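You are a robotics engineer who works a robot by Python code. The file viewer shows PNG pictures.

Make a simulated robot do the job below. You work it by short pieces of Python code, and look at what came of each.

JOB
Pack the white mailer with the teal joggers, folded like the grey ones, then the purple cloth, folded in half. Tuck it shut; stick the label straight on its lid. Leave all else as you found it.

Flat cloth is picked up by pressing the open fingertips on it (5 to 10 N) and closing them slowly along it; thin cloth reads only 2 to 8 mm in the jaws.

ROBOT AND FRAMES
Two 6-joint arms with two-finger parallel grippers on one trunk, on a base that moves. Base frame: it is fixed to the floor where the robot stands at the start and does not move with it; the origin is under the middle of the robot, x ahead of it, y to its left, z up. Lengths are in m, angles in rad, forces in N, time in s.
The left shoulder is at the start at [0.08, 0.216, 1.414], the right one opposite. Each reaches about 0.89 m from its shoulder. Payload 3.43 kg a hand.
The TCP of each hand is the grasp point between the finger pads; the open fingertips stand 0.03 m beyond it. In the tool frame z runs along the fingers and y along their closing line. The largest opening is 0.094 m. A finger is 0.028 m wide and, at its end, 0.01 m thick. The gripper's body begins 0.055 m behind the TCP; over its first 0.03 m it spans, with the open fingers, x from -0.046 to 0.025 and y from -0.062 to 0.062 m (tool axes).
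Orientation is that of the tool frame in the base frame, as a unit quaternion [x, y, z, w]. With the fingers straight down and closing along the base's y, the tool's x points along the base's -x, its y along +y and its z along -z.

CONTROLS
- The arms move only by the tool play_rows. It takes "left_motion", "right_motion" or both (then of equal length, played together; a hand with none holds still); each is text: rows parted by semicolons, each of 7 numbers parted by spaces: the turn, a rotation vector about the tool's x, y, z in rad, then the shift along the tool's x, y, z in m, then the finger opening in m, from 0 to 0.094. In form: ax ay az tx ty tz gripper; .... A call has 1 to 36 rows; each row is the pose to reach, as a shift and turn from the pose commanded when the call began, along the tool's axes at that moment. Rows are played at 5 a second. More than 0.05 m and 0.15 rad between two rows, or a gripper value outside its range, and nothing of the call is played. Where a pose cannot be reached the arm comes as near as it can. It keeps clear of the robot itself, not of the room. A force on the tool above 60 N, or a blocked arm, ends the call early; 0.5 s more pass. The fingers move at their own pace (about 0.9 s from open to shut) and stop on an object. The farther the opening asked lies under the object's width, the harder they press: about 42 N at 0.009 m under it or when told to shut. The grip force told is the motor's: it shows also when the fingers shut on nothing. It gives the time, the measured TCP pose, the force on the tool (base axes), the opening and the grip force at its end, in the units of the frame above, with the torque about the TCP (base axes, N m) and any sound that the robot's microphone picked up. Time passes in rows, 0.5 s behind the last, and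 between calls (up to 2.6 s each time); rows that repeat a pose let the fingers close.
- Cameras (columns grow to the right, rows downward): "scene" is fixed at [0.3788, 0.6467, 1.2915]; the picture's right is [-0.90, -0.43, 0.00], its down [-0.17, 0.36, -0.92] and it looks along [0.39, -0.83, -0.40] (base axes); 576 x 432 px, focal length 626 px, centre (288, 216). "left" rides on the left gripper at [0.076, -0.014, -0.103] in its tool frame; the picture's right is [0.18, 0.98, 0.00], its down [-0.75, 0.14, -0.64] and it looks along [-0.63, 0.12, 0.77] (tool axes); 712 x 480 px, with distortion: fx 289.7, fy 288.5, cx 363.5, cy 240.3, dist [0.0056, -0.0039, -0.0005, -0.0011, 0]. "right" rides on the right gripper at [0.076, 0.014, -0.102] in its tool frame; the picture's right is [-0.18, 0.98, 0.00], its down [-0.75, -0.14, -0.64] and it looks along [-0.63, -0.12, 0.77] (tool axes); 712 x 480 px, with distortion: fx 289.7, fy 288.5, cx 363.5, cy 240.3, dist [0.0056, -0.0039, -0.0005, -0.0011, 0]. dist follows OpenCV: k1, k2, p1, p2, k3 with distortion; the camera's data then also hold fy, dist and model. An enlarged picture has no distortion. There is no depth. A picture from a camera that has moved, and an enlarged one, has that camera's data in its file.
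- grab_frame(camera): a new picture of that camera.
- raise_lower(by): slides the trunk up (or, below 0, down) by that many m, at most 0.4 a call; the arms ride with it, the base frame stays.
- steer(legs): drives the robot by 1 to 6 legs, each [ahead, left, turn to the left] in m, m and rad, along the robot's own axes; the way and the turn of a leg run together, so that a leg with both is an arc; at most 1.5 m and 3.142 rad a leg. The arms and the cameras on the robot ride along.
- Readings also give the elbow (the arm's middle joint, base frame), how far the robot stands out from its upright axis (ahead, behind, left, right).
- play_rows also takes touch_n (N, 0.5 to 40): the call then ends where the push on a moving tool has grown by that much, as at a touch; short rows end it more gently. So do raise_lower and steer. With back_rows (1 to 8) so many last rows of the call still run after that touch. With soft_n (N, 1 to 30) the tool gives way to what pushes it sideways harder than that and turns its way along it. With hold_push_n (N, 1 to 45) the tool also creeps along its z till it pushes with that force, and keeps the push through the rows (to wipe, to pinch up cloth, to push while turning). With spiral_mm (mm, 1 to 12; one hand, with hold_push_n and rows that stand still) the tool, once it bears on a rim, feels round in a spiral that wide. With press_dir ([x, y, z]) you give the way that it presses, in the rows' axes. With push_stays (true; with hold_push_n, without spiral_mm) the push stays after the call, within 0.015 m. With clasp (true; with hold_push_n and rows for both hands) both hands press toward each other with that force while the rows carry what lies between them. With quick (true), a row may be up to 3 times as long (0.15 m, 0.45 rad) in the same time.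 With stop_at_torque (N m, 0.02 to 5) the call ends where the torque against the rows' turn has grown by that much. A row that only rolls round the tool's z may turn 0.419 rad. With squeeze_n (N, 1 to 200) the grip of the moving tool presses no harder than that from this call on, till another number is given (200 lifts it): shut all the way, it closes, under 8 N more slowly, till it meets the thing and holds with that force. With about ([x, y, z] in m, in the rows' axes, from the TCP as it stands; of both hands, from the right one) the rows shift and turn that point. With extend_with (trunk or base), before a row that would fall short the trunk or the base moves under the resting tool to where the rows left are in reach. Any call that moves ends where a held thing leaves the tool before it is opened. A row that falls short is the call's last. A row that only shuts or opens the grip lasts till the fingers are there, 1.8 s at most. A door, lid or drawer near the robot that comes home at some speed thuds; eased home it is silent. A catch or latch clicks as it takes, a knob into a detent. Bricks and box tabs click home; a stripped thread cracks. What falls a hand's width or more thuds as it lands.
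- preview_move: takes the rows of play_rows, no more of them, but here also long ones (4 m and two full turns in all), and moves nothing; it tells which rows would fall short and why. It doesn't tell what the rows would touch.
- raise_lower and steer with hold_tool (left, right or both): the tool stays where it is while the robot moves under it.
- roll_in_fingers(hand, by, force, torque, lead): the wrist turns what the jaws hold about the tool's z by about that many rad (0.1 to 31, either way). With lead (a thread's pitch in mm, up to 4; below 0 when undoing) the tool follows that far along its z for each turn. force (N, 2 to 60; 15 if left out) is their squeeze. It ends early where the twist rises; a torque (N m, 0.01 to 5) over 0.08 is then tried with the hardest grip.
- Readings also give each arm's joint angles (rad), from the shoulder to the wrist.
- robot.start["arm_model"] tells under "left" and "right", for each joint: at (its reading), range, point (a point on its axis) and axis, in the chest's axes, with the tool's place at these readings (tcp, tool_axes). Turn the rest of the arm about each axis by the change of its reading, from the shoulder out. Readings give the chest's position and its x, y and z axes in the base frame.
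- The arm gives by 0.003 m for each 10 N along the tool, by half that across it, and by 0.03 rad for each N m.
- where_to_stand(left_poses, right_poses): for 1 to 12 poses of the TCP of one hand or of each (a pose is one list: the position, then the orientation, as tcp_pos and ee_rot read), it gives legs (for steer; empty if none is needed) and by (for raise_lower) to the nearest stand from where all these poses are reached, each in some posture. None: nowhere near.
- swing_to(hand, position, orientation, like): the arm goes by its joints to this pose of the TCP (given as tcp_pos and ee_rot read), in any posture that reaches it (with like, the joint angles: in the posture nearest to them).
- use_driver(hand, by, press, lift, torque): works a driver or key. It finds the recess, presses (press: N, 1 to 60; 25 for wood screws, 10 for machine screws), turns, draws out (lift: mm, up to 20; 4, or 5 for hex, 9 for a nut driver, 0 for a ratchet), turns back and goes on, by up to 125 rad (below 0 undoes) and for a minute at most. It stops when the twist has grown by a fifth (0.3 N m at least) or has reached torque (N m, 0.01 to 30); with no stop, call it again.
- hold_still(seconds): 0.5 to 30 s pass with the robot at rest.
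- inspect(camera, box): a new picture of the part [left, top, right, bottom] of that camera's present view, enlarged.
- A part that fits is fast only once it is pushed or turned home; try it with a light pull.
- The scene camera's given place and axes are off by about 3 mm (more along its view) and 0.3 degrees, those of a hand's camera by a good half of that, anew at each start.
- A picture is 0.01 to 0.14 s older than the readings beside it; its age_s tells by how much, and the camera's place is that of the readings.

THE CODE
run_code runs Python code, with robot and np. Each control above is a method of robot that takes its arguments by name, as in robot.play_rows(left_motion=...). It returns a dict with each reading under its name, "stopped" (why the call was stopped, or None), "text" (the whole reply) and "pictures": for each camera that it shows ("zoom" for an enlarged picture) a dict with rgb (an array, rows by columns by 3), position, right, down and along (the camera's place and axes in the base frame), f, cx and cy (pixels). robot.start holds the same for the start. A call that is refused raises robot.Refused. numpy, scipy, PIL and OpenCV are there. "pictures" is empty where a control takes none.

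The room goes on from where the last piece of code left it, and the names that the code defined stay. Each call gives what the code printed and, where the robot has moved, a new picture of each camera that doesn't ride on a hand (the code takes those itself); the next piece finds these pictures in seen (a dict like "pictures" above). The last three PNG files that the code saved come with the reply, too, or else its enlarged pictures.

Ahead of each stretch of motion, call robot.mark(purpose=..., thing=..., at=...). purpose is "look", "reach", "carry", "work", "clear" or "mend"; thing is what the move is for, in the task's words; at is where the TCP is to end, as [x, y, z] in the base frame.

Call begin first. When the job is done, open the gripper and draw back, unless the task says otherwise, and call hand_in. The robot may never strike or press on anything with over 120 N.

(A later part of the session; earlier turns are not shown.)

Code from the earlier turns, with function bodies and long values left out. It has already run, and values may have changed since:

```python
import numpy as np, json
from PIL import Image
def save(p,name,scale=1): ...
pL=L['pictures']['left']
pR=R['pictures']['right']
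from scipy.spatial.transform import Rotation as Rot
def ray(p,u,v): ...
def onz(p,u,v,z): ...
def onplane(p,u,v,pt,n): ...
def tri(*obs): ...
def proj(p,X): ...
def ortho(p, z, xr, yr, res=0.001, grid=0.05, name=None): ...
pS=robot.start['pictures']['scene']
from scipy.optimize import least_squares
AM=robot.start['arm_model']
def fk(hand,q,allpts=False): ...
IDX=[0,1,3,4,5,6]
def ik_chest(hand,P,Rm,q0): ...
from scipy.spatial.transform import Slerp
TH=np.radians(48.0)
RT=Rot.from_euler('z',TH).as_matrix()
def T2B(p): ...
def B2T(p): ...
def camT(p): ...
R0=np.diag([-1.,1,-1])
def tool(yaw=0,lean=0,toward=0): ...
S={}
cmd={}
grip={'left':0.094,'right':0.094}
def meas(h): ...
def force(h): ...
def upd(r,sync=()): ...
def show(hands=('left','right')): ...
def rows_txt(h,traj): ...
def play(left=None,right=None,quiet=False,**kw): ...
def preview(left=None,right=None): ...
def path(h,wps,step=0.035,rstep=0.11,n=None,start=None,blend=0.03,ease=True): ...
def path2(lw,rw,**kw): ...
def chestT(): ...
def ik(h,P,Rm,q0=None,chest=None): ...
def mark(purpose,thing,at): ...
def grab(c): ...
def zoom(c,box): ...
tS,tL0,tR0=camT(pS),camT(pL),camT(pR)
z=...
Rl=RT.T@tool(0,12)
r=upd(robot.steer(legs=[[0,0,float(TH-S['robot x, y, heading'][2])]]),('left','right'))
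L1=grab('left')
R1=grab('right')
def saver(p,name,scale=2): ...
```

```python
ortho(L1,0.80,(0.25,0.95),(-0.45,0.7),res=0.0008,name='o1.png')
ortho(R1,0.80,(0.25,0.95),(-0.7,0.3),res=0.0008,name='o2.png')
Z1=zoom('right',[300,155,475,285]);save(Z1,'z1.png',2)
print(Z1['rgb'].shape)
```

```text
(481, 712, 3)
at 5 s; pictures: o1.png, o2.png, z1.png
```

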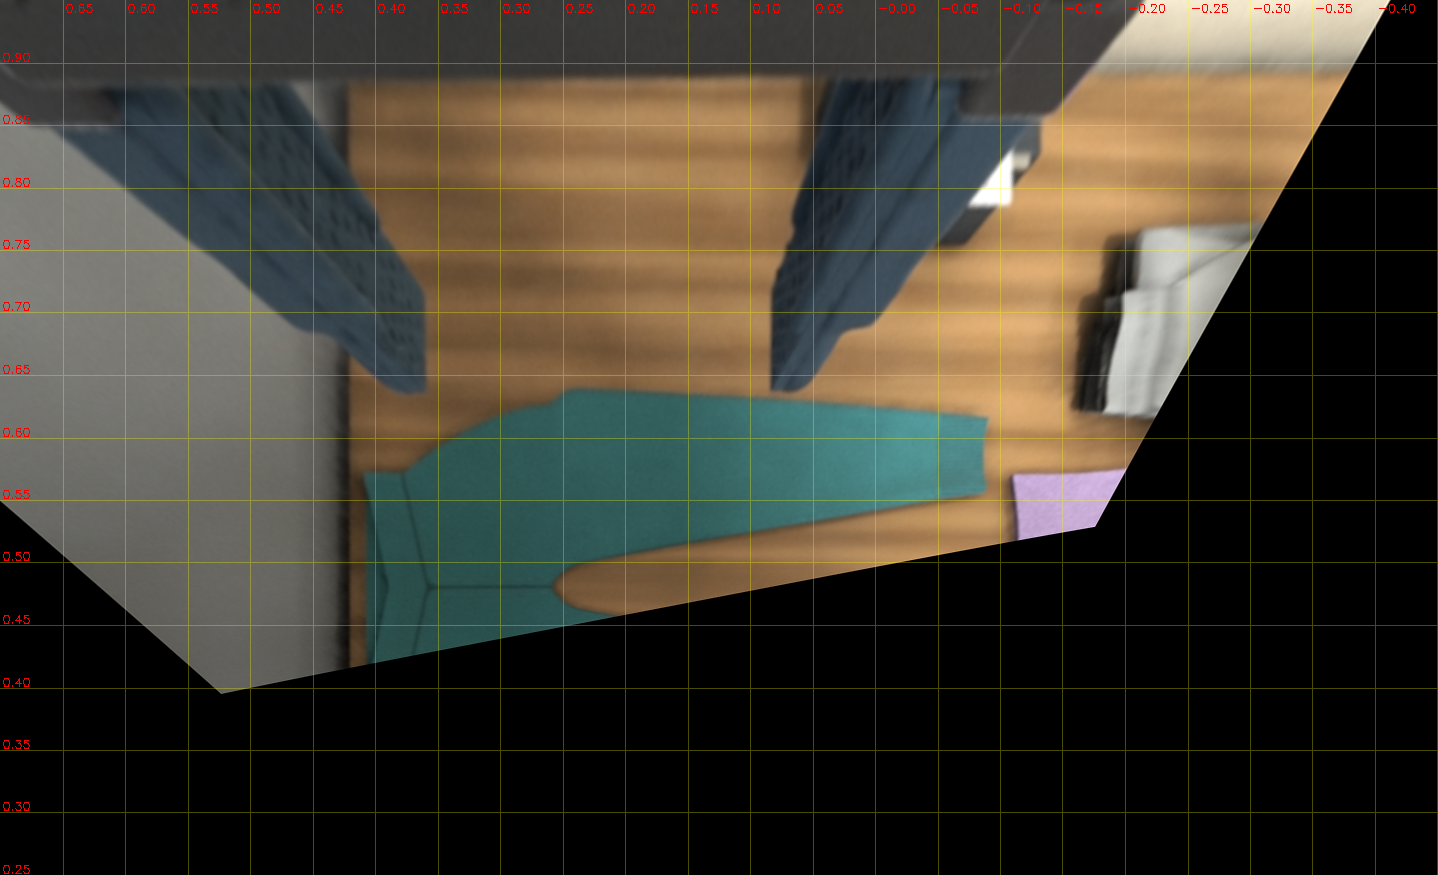

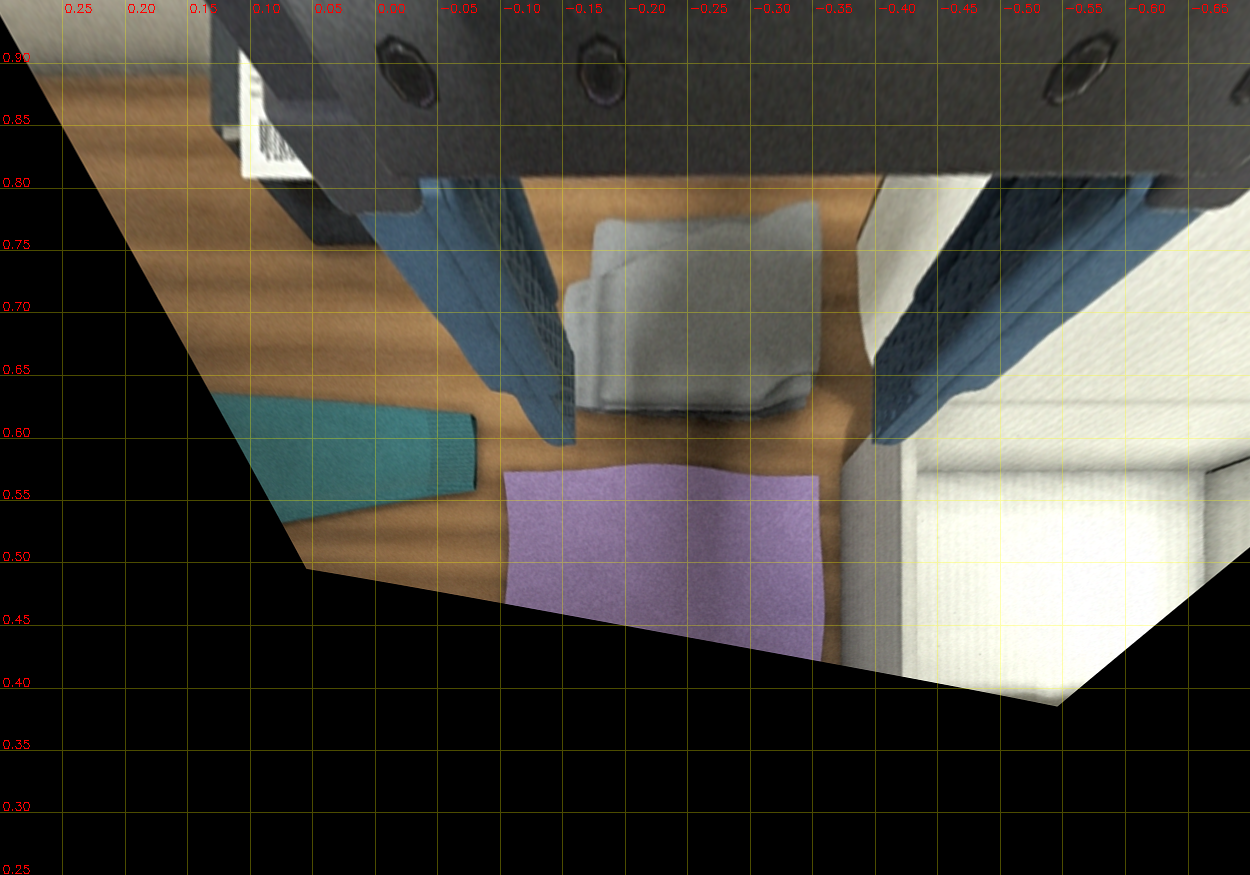

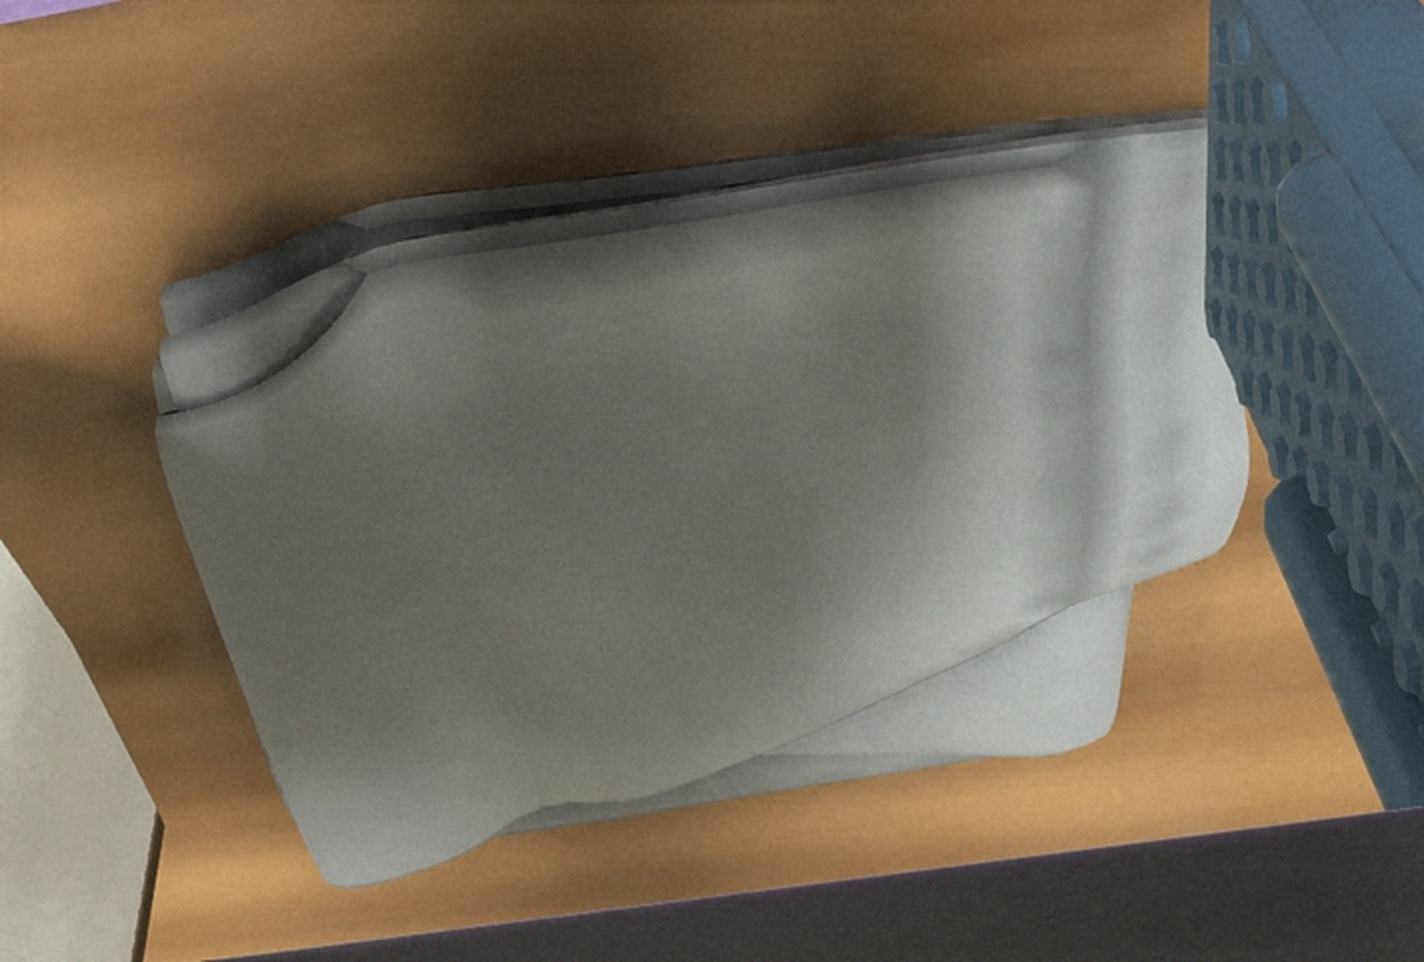

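```python
Z2=zoom('left',[0,70,120,200]);save(Z2,'z1.png',2)
Z3=zoom('right',[305,170,395,230]);save(Z3,'z2.png',2)
Z4=zoom('left',[380,0,620,180]);save(Z4,'z3.png',2)
```

```text
at 5 s; pictures: z1.png, z2.png, z3.png
```

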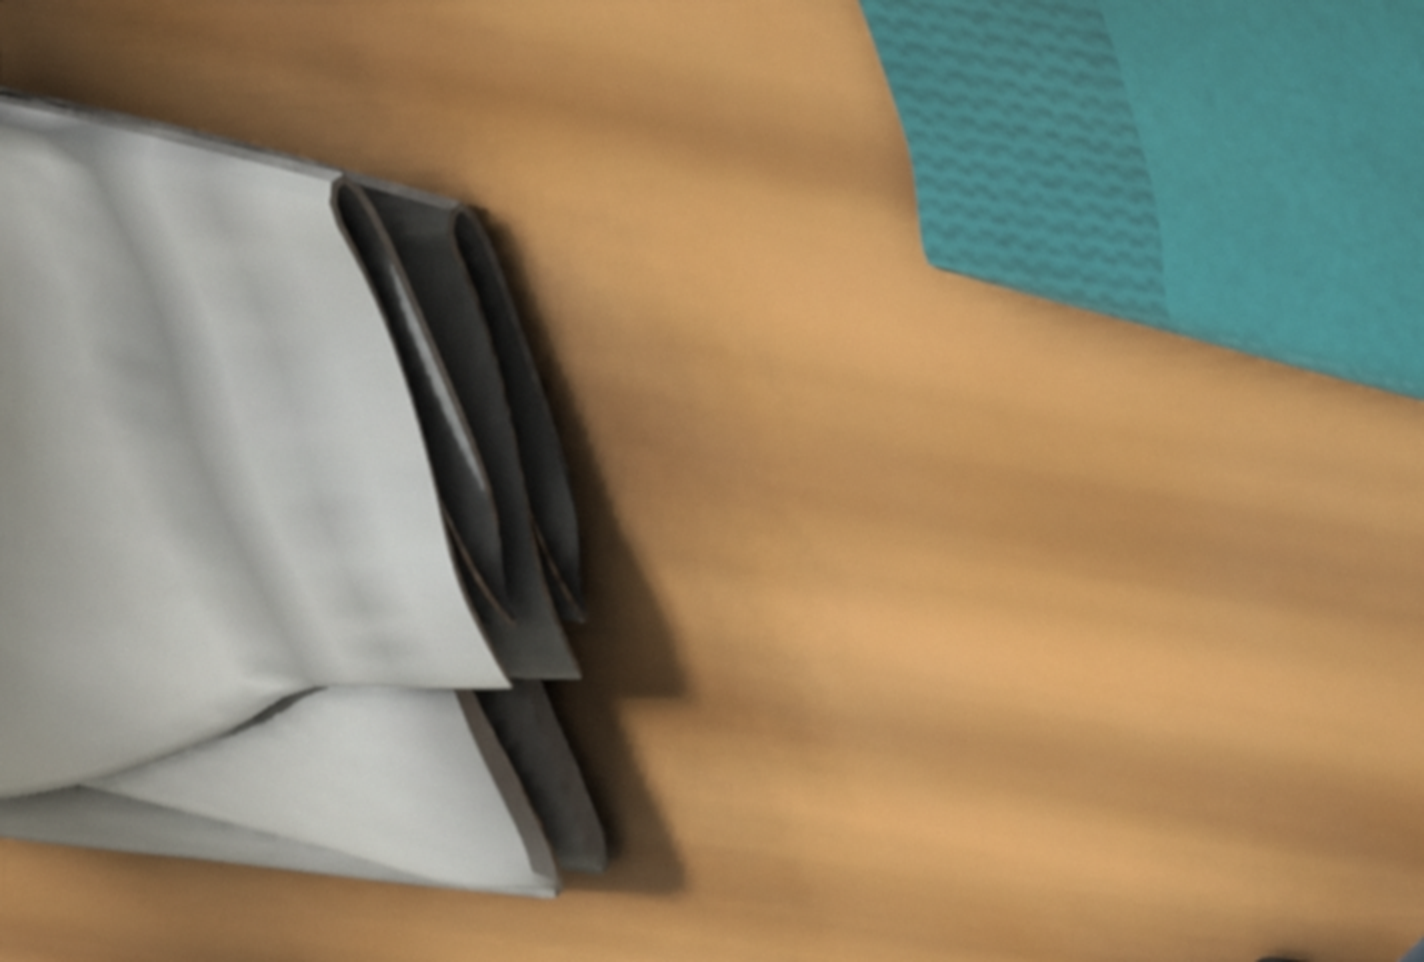

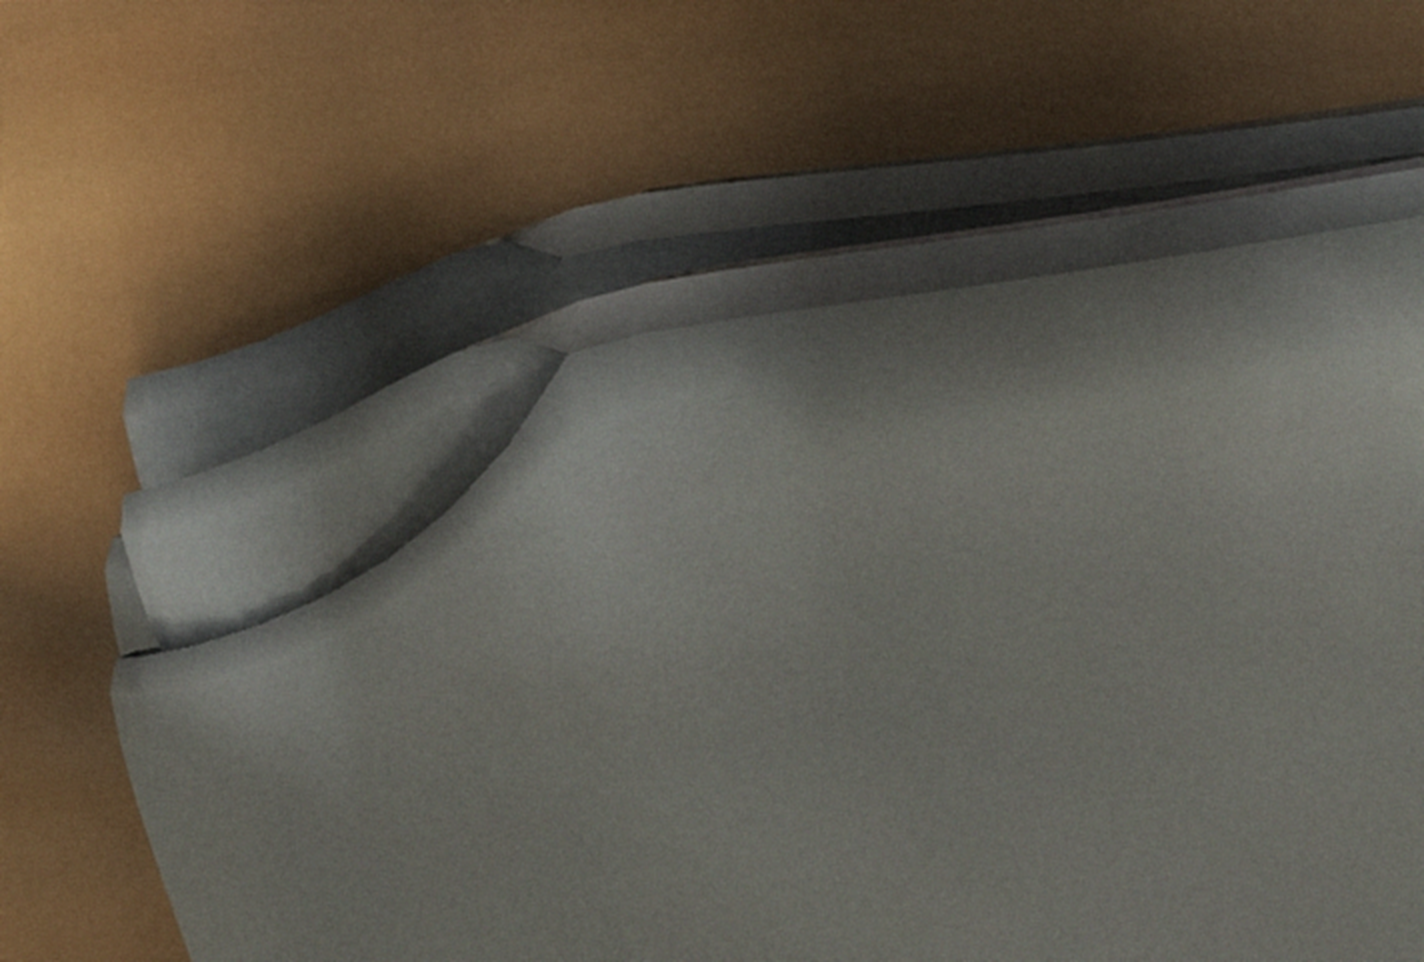

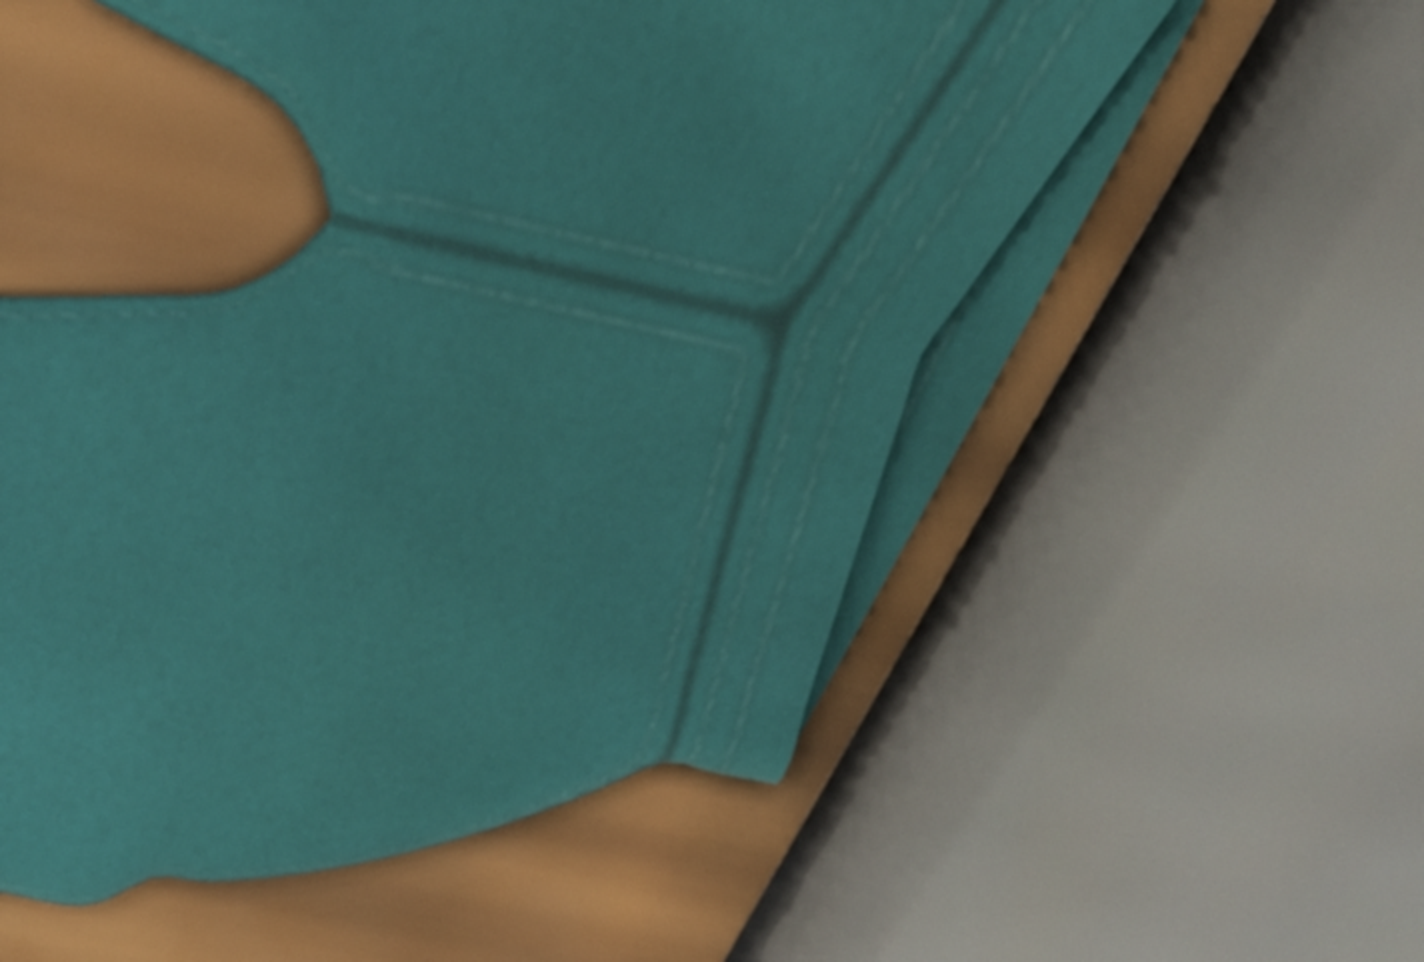

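```python
print('waist corner',tri((Z2,510/2,685/2),(Z1,1225/2,548/2)))
print('leg fold corner',tri((Z2,555/2,890/2),(Z1,1110/2,738/2)))
print('crossing',tri((Z2,80/2,785/2),(Z1,762/2,757/2)))
for nm,uv in [('hip corner',(340,885)),('fold near',(160,425)),('crotch',(365,272))]:
    print(nm,onz(Z1,uv[0]/2,uv[1]/2,0.83))
print('right wall floor line',onz(tR0,405/2,0,0),onz(tR0,750/2,217/2,0), 'leg foot',onz(tR0,772/2,197/2,0))
print('table right end',onz(tS,0,607/2,0.8),onz(tS,340/2,548/2,0.8))
print('cuff corners',tri((L1,211/2,99/2),(R1,1068/2,208/2)),tri((L1,242/2,210/2),(R1,1050/2,310/2)))
print('purple corner',tri((L1,175/2,120/2),(R1,1020/2,244/2)))
Z5=zoom('left',[400,170,580,310]);save(Z5,'z1.png',2)
Z6=zoom('right',[540,210,660,310]);save(Z6,'z2.png',2)
ortho(Z1,0.83,(0.56,0.8),(-0.38,-0.13),res=0.0003,grid=0.02,name='z3.png');
```

```text
waist corner (array([ 0.6911, -0.1625,  0.8344]), [0.0002, 0.0002])
leg fold corner (array([ 0.7418, -0.1815,  0.8286]), [0.0005, 0.0005])
crossing (array([ 0.728 , -0.2494,  0.8351]), [0.0001, 0.0001])
hip corner [ 0.7555 -0.3408  0.83  ]
fold near [ 0.6323 -0.3418  0.83  ]
crotch [ 0.6087 -0.3001  0.83  ]
right wall floor line [-0.2231 -0.7691  0.    ] [ 0.3204 -0.7587  0.    ] leg foot [ 0.3341 -0.7145  0.    ]
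table right end [ 0.8186 -0.7575  0.8   ] [ 0.5638 -0.7494  0.8   ]
cuff corners (array([ 0.5556, -0.082 ,  0.8053]), [0.0008, 0.0008]) (array([ 0.6119, -0.0825,  0.8099]), [0.0001, 0.0001])
purple corner (array([ 0.5696, -0.1044,  0.807 ]), [0.0008, 0.0008])
at 5 s; pictures: z1.png, z2.png, z3.png
```

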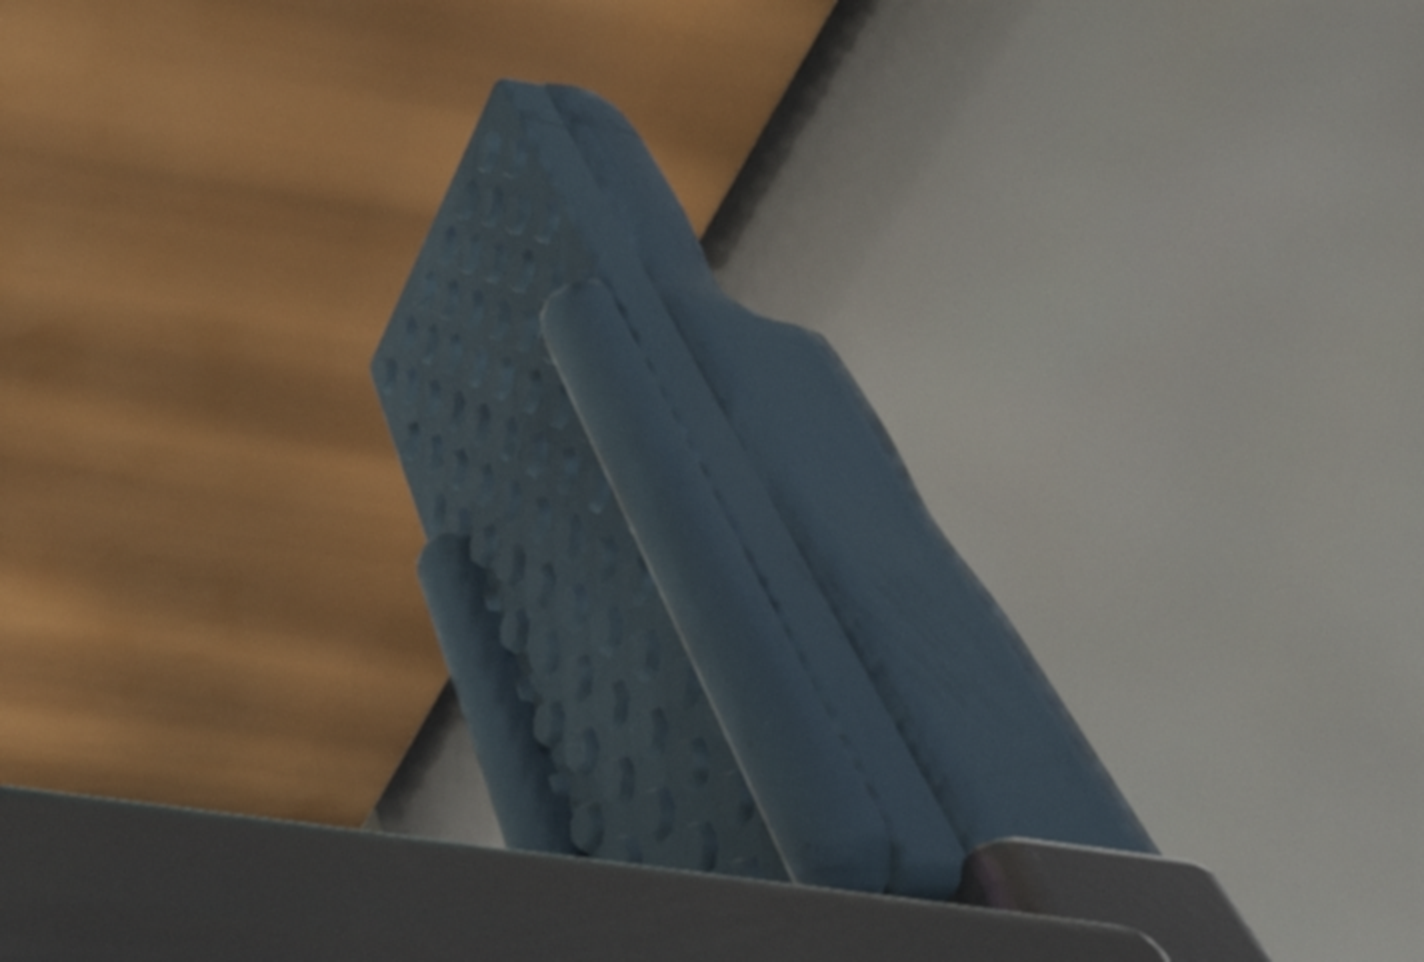

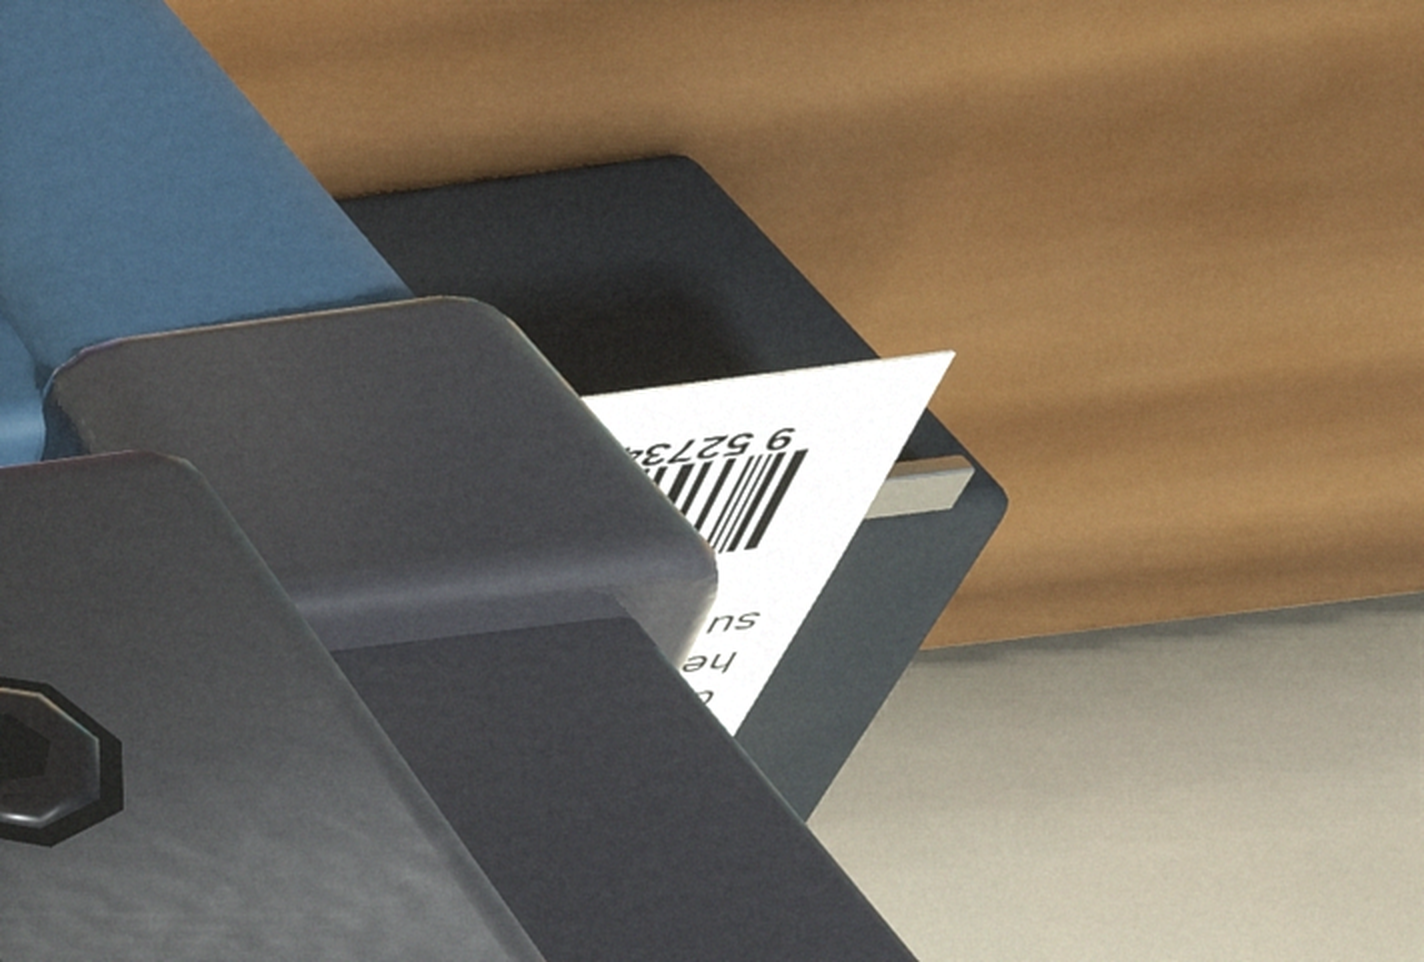

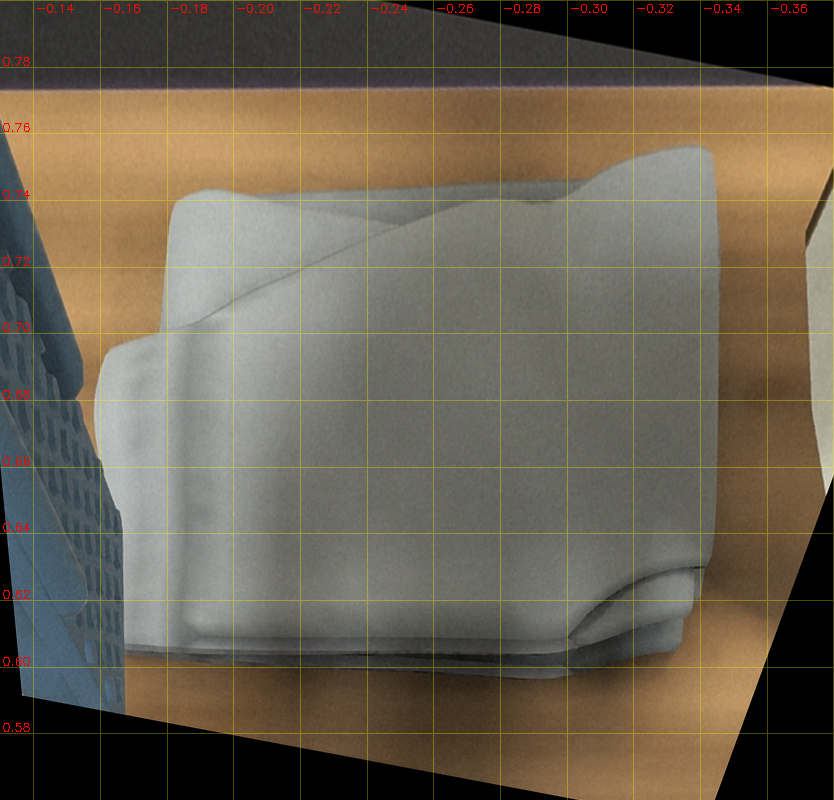

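```python
_play=play
class Short(Exception): pass
def check(h,traj,chest=None,q0=None,verbose=True):
    q=S[h+'_joint angles'] if q0 is None else q0;rg=np.array(AM[h]['range'])[IDX];worst=0;mm=9;qs=[];els=[]
    cp,cr=chestT() if chest is None else (np.array(chest[:3],float),Rot.from_euler('z',chest[3],degrees=True).as_matrix())
    for P,Rm,g in traj:
        q,e=ik(h,P,Rm,q,chest);worst=max(worst,e);qs.append(q[IDX]);els.append(cp+cr@fk(h,q,True)[2][3])
    qs=np.array(qs);mg=np.minimum(qs-rg[:,0],rg[:,1]-qs).min(0);els=np.array(els)
    if verbose: print(h,'n',len(traj),'err %.4f'%worst,'margins',mg.round(2),'maxdq',(np.abs(np.diff(qs,axis=0)).max() if len(qs)>1 else 0).__round__(2),'elbow',els.min(0).round(2),els.max(0).round(2))
    return worst,q
def play(left=None,right=None,nocheck=False,**kw):
    for h,t in(('left',left),('right',right)):
        if t is not None and not nocheck:
            w,_=check(h,t,verbose=False)
            if w>0.002: check(h,t);raise Short('not played: '+h)
    r=_play(left,right,**kw)
    if 'out of reach' in r['text'] or 'short by' in r['text']:
        for h in('left','right'): cmd[h]=meas(h)
        raise Short('fell short')
    return r
def tip2tcp(tip,Rm): return np.array(tip,float)-0.03*Rm[:,2]
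ch=(0,0,1.41,0)
for h,v,u0,r in(('left',0.33,0.566,0.085),('right',-0.055,0.575,0.094)):
    tr=[(np.array([u0+0.0175,v,z]),tool(90),0.035) for z in(0.93,0.9,0.835)]
    for a in np.linspace(0,180,12):
        Rm=tool(90,45*a/180);tr.append((tip2tcp((0.481+r*np.cos(np.radians(a)),v,0.81+r*np.sin(np.radians(a))),Rm),Rm,0))
    check(h,tr,ch)
Re=tool(90,45)
preview(left=[(tip2tcp((0.39,0.33,0.81+0.09),Re),Re,0)],right=[(tip2tcp((0.38,-0.055,0.81+0.09),Re),Re,0)])
for uv in [(990,283),(1030,292),(900,315),(790,330),(765,337),(858,80),(1028,120),(242,210),(211,99),(308,225)]:
    print(uv,onz(L1,uv[0]/2,uv[1]/2,0.805))
```

```text
left n 15 err 0.0000 margins [1.22 0.72 0.52 2.24 0.23 1.65] maxdq 0.24 elbow [-0.01  0.14  1.05] [0.28 0.26 1.11]
right n 15 err 0.0000 margins [1.02 0.79 0.54 2.16 0.27 1.73] maxdq 0.28 elbow [ 0.02 -0.29  1.05] [ 0.3  -0.15  1.13]
left hand would fall short: row 1 (row 1: the arm would meet the robot's body; short by 0.059 m and 0.384 rad; no clear posture reaches the last pose from here; it does with the base 0.0 m ahead and 0.1 to the left; it does with the tool turned by [-0.244, -0.279, -0.367] rad about the base axes; with extend_with the robot looks for a place from which the rows are in reach)
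(990, 283) [0.5692 0.3802 0.805 ]
(1030, 292) [0.5698 0.4089 0.805 ]
(900, 315) [0.6015 0.3313 0.805 ]
(790, 330) [0.6266 0.2609 0.805 ]
(765, 337) [0.6352 0.2451 0.805 ]
(858, 80) [0.4805 0.2591 0.805 ]
(1028, 120) [0.4803 0.3563 0.805 ]
(242, 210) [ 0.614 -0.086  0.805]
(211, 99) [ 0.5549 -0.0819  0.805 ]
(308, 225) [ 0.6157 -0.0489  0.805 ]
at 5 s; pictures: scene
```

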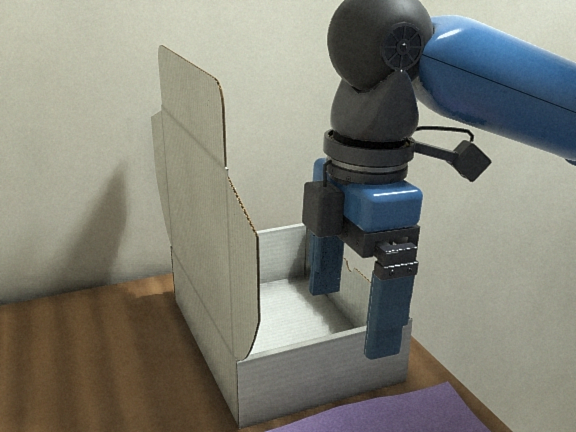

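```python
def pv(h,traj,chest=None):
    cp,cr=chestT()
    if chest is not None:
        Rn=cr@Rot.from_euler('z',-chest[3],degrees=True).as_matrix()
        traj=[(cp+Rn@(np.array(P)-np.array(chest[:3])),Rn@Rm,g) for P,Rm,g in traj]
    k=np.unique(np.linspace(0,len(traj)-1,min(len(traj),36)).round().astype(int))
    return robot.preview_move(**{h+'_motion':rows_txt(h,[traj[i] for i in k])})['text']
for ch in[(0,0,1.41,0),(0,0.05,1.41,0),(-0.04,0.05,1.36,0)]:
  for lean in(25,35,45):
    for h,v,u in(('left',0.33,0.39),('right',-0.055,0.38)):
        Re=tool(90,lean);tr=[(np.array([0.585,v,0.88]),tool(90),0.03),(np.array([0.585,v,0.835]),tool(90),0.03),(tip2tcp((0.48,v,0.9),tool(90,lean/2)),tool(90,lean/2),0),(tip2tcp((u,v,0.81),Re),Re,0)]
        print(ch,lean,h,pv(h,tr,ch)[:150])
```

```text
(0, 0, 1.41, 0) 25 left every row is in reach
(0, 0, 1.41, 0) 25 right every row is in reach
(0, 0, 1.41, 0) 35 left left hand would fall short: row 4 (row 4: the arm would meet the robot's body; short by 0.03 m and 0.07 rad; no clear posture reaches the last pose fr
(0, 0, 1.41, 0) 35 right every row is in reach
(0, 0, 1.41, 0) 45 left left hand would fall short: row 4 (row 4: the arm would meet the robot's body; short by 0.055 m and 0.157 rad; no clear posture reaches the last pose 
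(0, 0, 1.41, 0) 45 right every row is in reach
(0, 0.05, 1.41, 0) 25 left every row is in reach
(0, 0.05, 1.41, 0) 25 right every row is in reach
(0, 0.05, 1.41, 0) 35 left every row is in reach
(0, 0.05, 1.41, 0) 35 right every row is in reach
(0, 0.05, 1.41, 0) 45 left left hand would fall short: row 4 (row 4: the arm would meet the robot's body; short by 0.029 m and 0.087 rad; no clear posture reaches the last pose 
(0, 0.05, 1.41, 0) 45 right every row is in reach
(-0.04, 0.05, 1.36, 0) 25 left every row is in reach
(-0.04, 0.05, 1.36, 0) 25 right every row is in reach
(-0.04, 0.05, 1.36, 0) 35 left every row is in reach
(-0.04, 0.05, 1.36, 0) 35 right every row is in reach
(-0.04, 0.05, 1.36, 0) 45 left every row is in reach
(-0.04, 0.05, 1.36, 0) 45 right every row is in reach
at 5 s; pictures: scene
```

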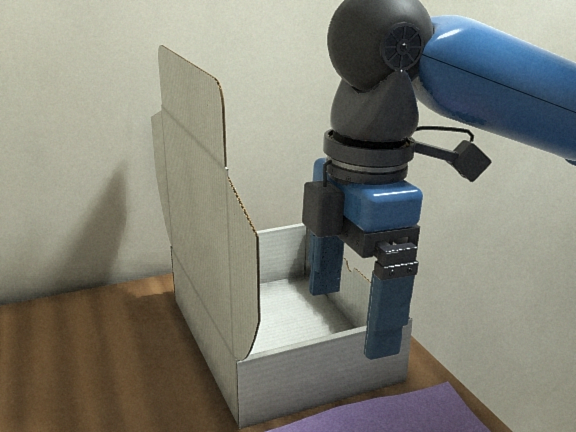

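```python
def fold1(v,u0,r,lean=45):
    tr=[(np.array([u0+0.0175,v,z]),tool(90),0.035) for z in(0.90,0.87,0.835)]
    for a in np.linspace(0,180,12):
        Rm=tool(90,lean*a/180);tr.append((tip2tcp((0.481+r*np.cos(np.radians(a)),v,0.81+r*np.sin(np.radians(a))),Rm),Rm,0))
    tr.append((tr[-1][0]+np.array([-0.02,0,0.05]),Rm,0.04))
    return tr
for ch in[(-0.05,0.03,1.35,0),(-0.06,0.03,1.35,0),(-0.06,0.04,1.35,0),(-0.05,0.05,1.36,0)]:
    print(ch)
    for h,a in(('left',(0.33,0.562,0.082)),('right',(-0.055,0.575,0.094))):
        tr=fold1(*a);check(h,tr,ch);print('   ',pv(h,tr,ch)[:140])
```

```text
(-0.05, 0.03, 1.35, 0)
left n 16 err 0.0000 margins [1.44 0.72 0.38 2.51 0.22 1.58] maxdq 0.19 elbow [-0.08  0.2   0.99] [0.27 0.28 1.07]
    left hand would fall short: row 16 (row 16: the arm would meet the robot's body; short by 0.036 m and 0.0 rad; the last pose is in reach wit
right n 16 err 0.0000 margins [1.22 0.76 0.41 2.37 0.26 1.66] maxdq 0.21 elbow [-0.05 -0.25  0.99] [ 0.29 -0.13  1.1 ]
    every row is in reach
(-0.06, 0.03, 1.35, 0)
left n 16 err 0.0000 margins [1.46 0.75 0.4  2.52 0.25 1.58] maxdq 0.19 elbow [-0.08  0.2   0.99] [0.27 0.28 1.08]
    left hand would fall short: row 16 (row 16: the arm would meet the robot's body; short by 0.008 m and 0.0 rad; the last pose is in reach wit
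right n 16 err 0.0000 margins [1.24 0.79 0.43 2.38 0.27 1.66] maxdq 0.23 elbow [-0.06 -0.24  0.99] [ 0.29 -0.12  1.11]
    every row is in reach
(-0.06, 0.04, 1.35, 0)
left n 16 err 0.0000 margins [1.5  0.74 0.39 2.56 0.25 1.56] maxdq 0.19 elbow [-0.08  0.22  0.99] [0.27 0.29 1.08]
    every row is in reach
right n 16 err 0.0000 margins [1.28 0.77 0.41 2.41 0.27 1.64] maxdq 0.23 elbow [-0.06 -0.23  0.99] [ 0.29 -0.12  1.11]
    every row is in reach
(-0.05, 0.05, 1.36, 0)
left n 16 err 0.0000 margins [1.53 0.7  0.4  2.57 0.25 1.55] maxdq 0.2 elbow [-0.09  0.22  1.  ] [0.26 0.29 1.08]
    every row is in reach
right n 16 err 0.0000 margins [1.29 0.73 0.42 2.4  0.28 1.63] maxdq 0.22 elbow [-0.07 -0.23  1.  ] [ 0.29 -0.12  1.11]
    every row is in reach
at 5 s; pictures: scene
```

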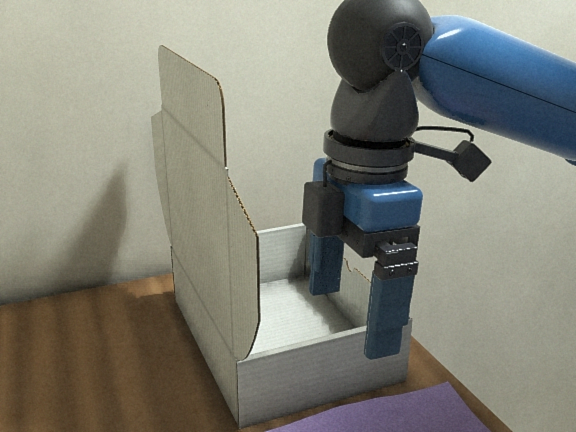

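```python
mark('reach','teal joggers',(0.58,0.33,0.835))
r=upd(robot.steer(legs=[[-0.06,0.04,0]]),('left','right'));show();print(S['stands out'])
L2=grab('left');R2=grab('right')
ortho(L2,0.805,(0.28,0.8),(-0.25,0.5),res=0.0006,name='o1.png')
ortho(R2,0.805,(0.28,0.8),(-0.6,0.15),res=0.0006,name='o2.png');
```

```text
left P [0.4641 0.2441 1.076 ] dcmd [0. 0. 0.] dR 0.000 z [ 0.04 -0.01 -1.  ] y [-0.    1.   -0.01] F [-0.4 -0.6  1.6] gap 0.094 0.0 q [-0.04  0.3   1.75  0.   -2.01  0.04]
right P [ 0.4441 -0.2117  1.0261] dcmd [0. 0. 0.] dR 0.000 z [ 0.06 -0.   -1.  ] y [-0.  1. -0.] F [ 0.9  0.  -0.3] gap 0.094 0.1 q [ 0.1   0.19  1.73  0.   -1.87 -0.1 ]
t 6.8 stopped None chest [-0.0636  0.0435  1.5029] hdg 0.3 {}
[0.57, 0.38, 0.38, 0.32]
at 7 s; pictures: scene, o1.png, o2.png
```

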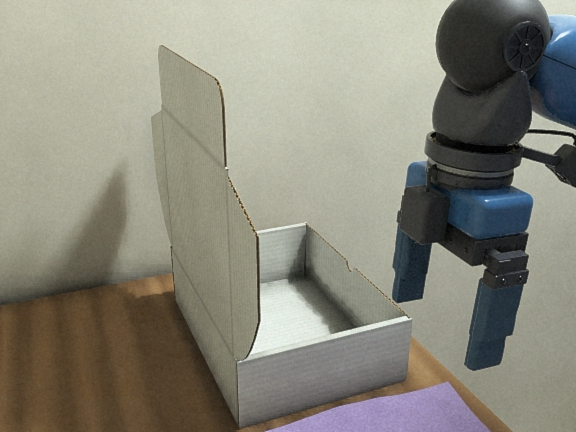

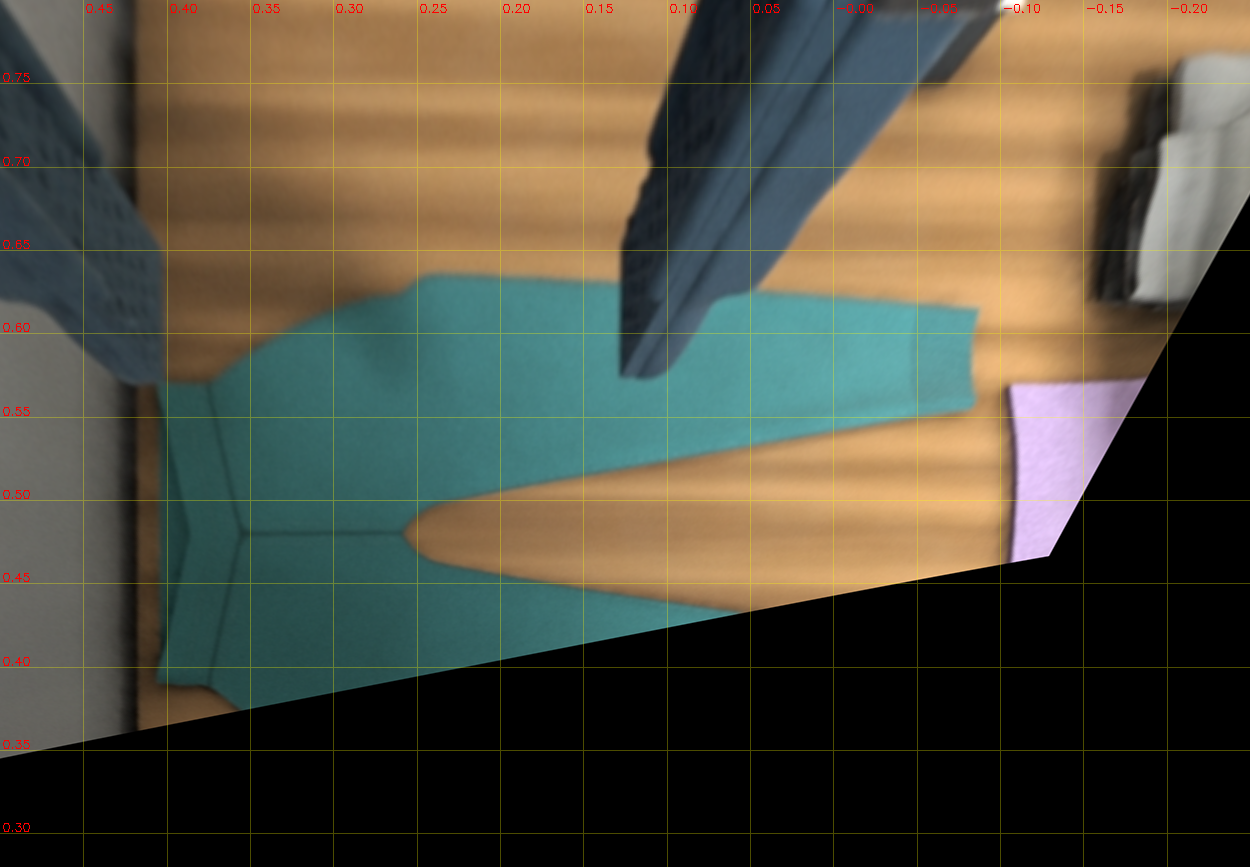

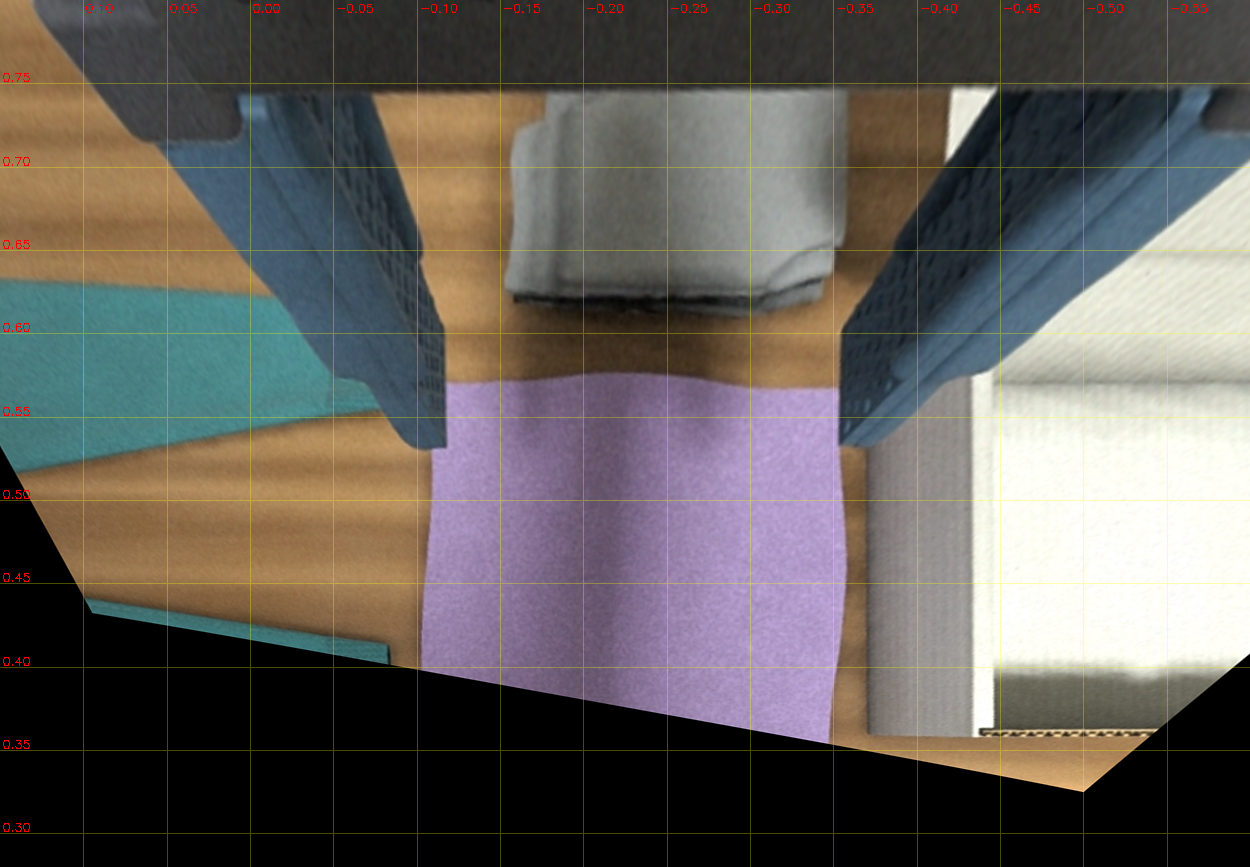

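```python
upd(robot.raise_lower(by=-0.15),('left','right'))
mv=path2([((0.5785,0.33,0.855),tool(90),0.035)],[((0.55,-0.10,0.88),tool(65),0.05),((0.593,-0.058,0.855),tool(90),0.035)])
check('left',mv['left']);check('right',mv['right'])
play(**mv)
L3=grab('left');R3=grab('right');save(L3,'l.png',2);save(R3,'r.png',2)
```

```text
left n 16 err 0.0000 margins [1.74 1.45 0.83 2.86 0.   1.56] maxdq 0.1 elbow [0.16 0.25 1.02] [0.26 0.29 1.08]
right n 16 err 0.0000 margins [1.67 1.35 0.79 2.85 0.14 1.63] maxdq 0.11 elbow [ 0.13 -0.18  1.01] [ 0.28 -0.12  1.11]
>> ["left joints allow a turn about the tool's z of: [4.363, -1.571]", "right joints allow a turn about the tool's z of: [4.363, -1.571]"]
left P [0.5778 0.3301 0.8538] dcmd [-0.0007  0.0001 -0.0012] dR 0.004 z [-0. -0. -1.] y [-1.  0.  0.] F [-1.3  0.7  0.1] gap 0.036 0.0 q [ 0.13  0.63  0.98  0.   -1.61  1.44]
right P [ 0.5922 -0.0578  0.8541] dcmd [-0.0008  0.0002 -0.0009] dR 0.005 z [-0.  0. -1.] y [-1. -0.  0.] F [ 0.8 -1.4  0.9] gap 0.0362 0.2 q [-0.2   0.72  0.83  0.   -1.55 -1.37]
t 13.4 stopped None chest [-0.0586  0.04    1.3533] hdg 0.3 {}
at 13 s; pictures: scene, l.png, r.png
```

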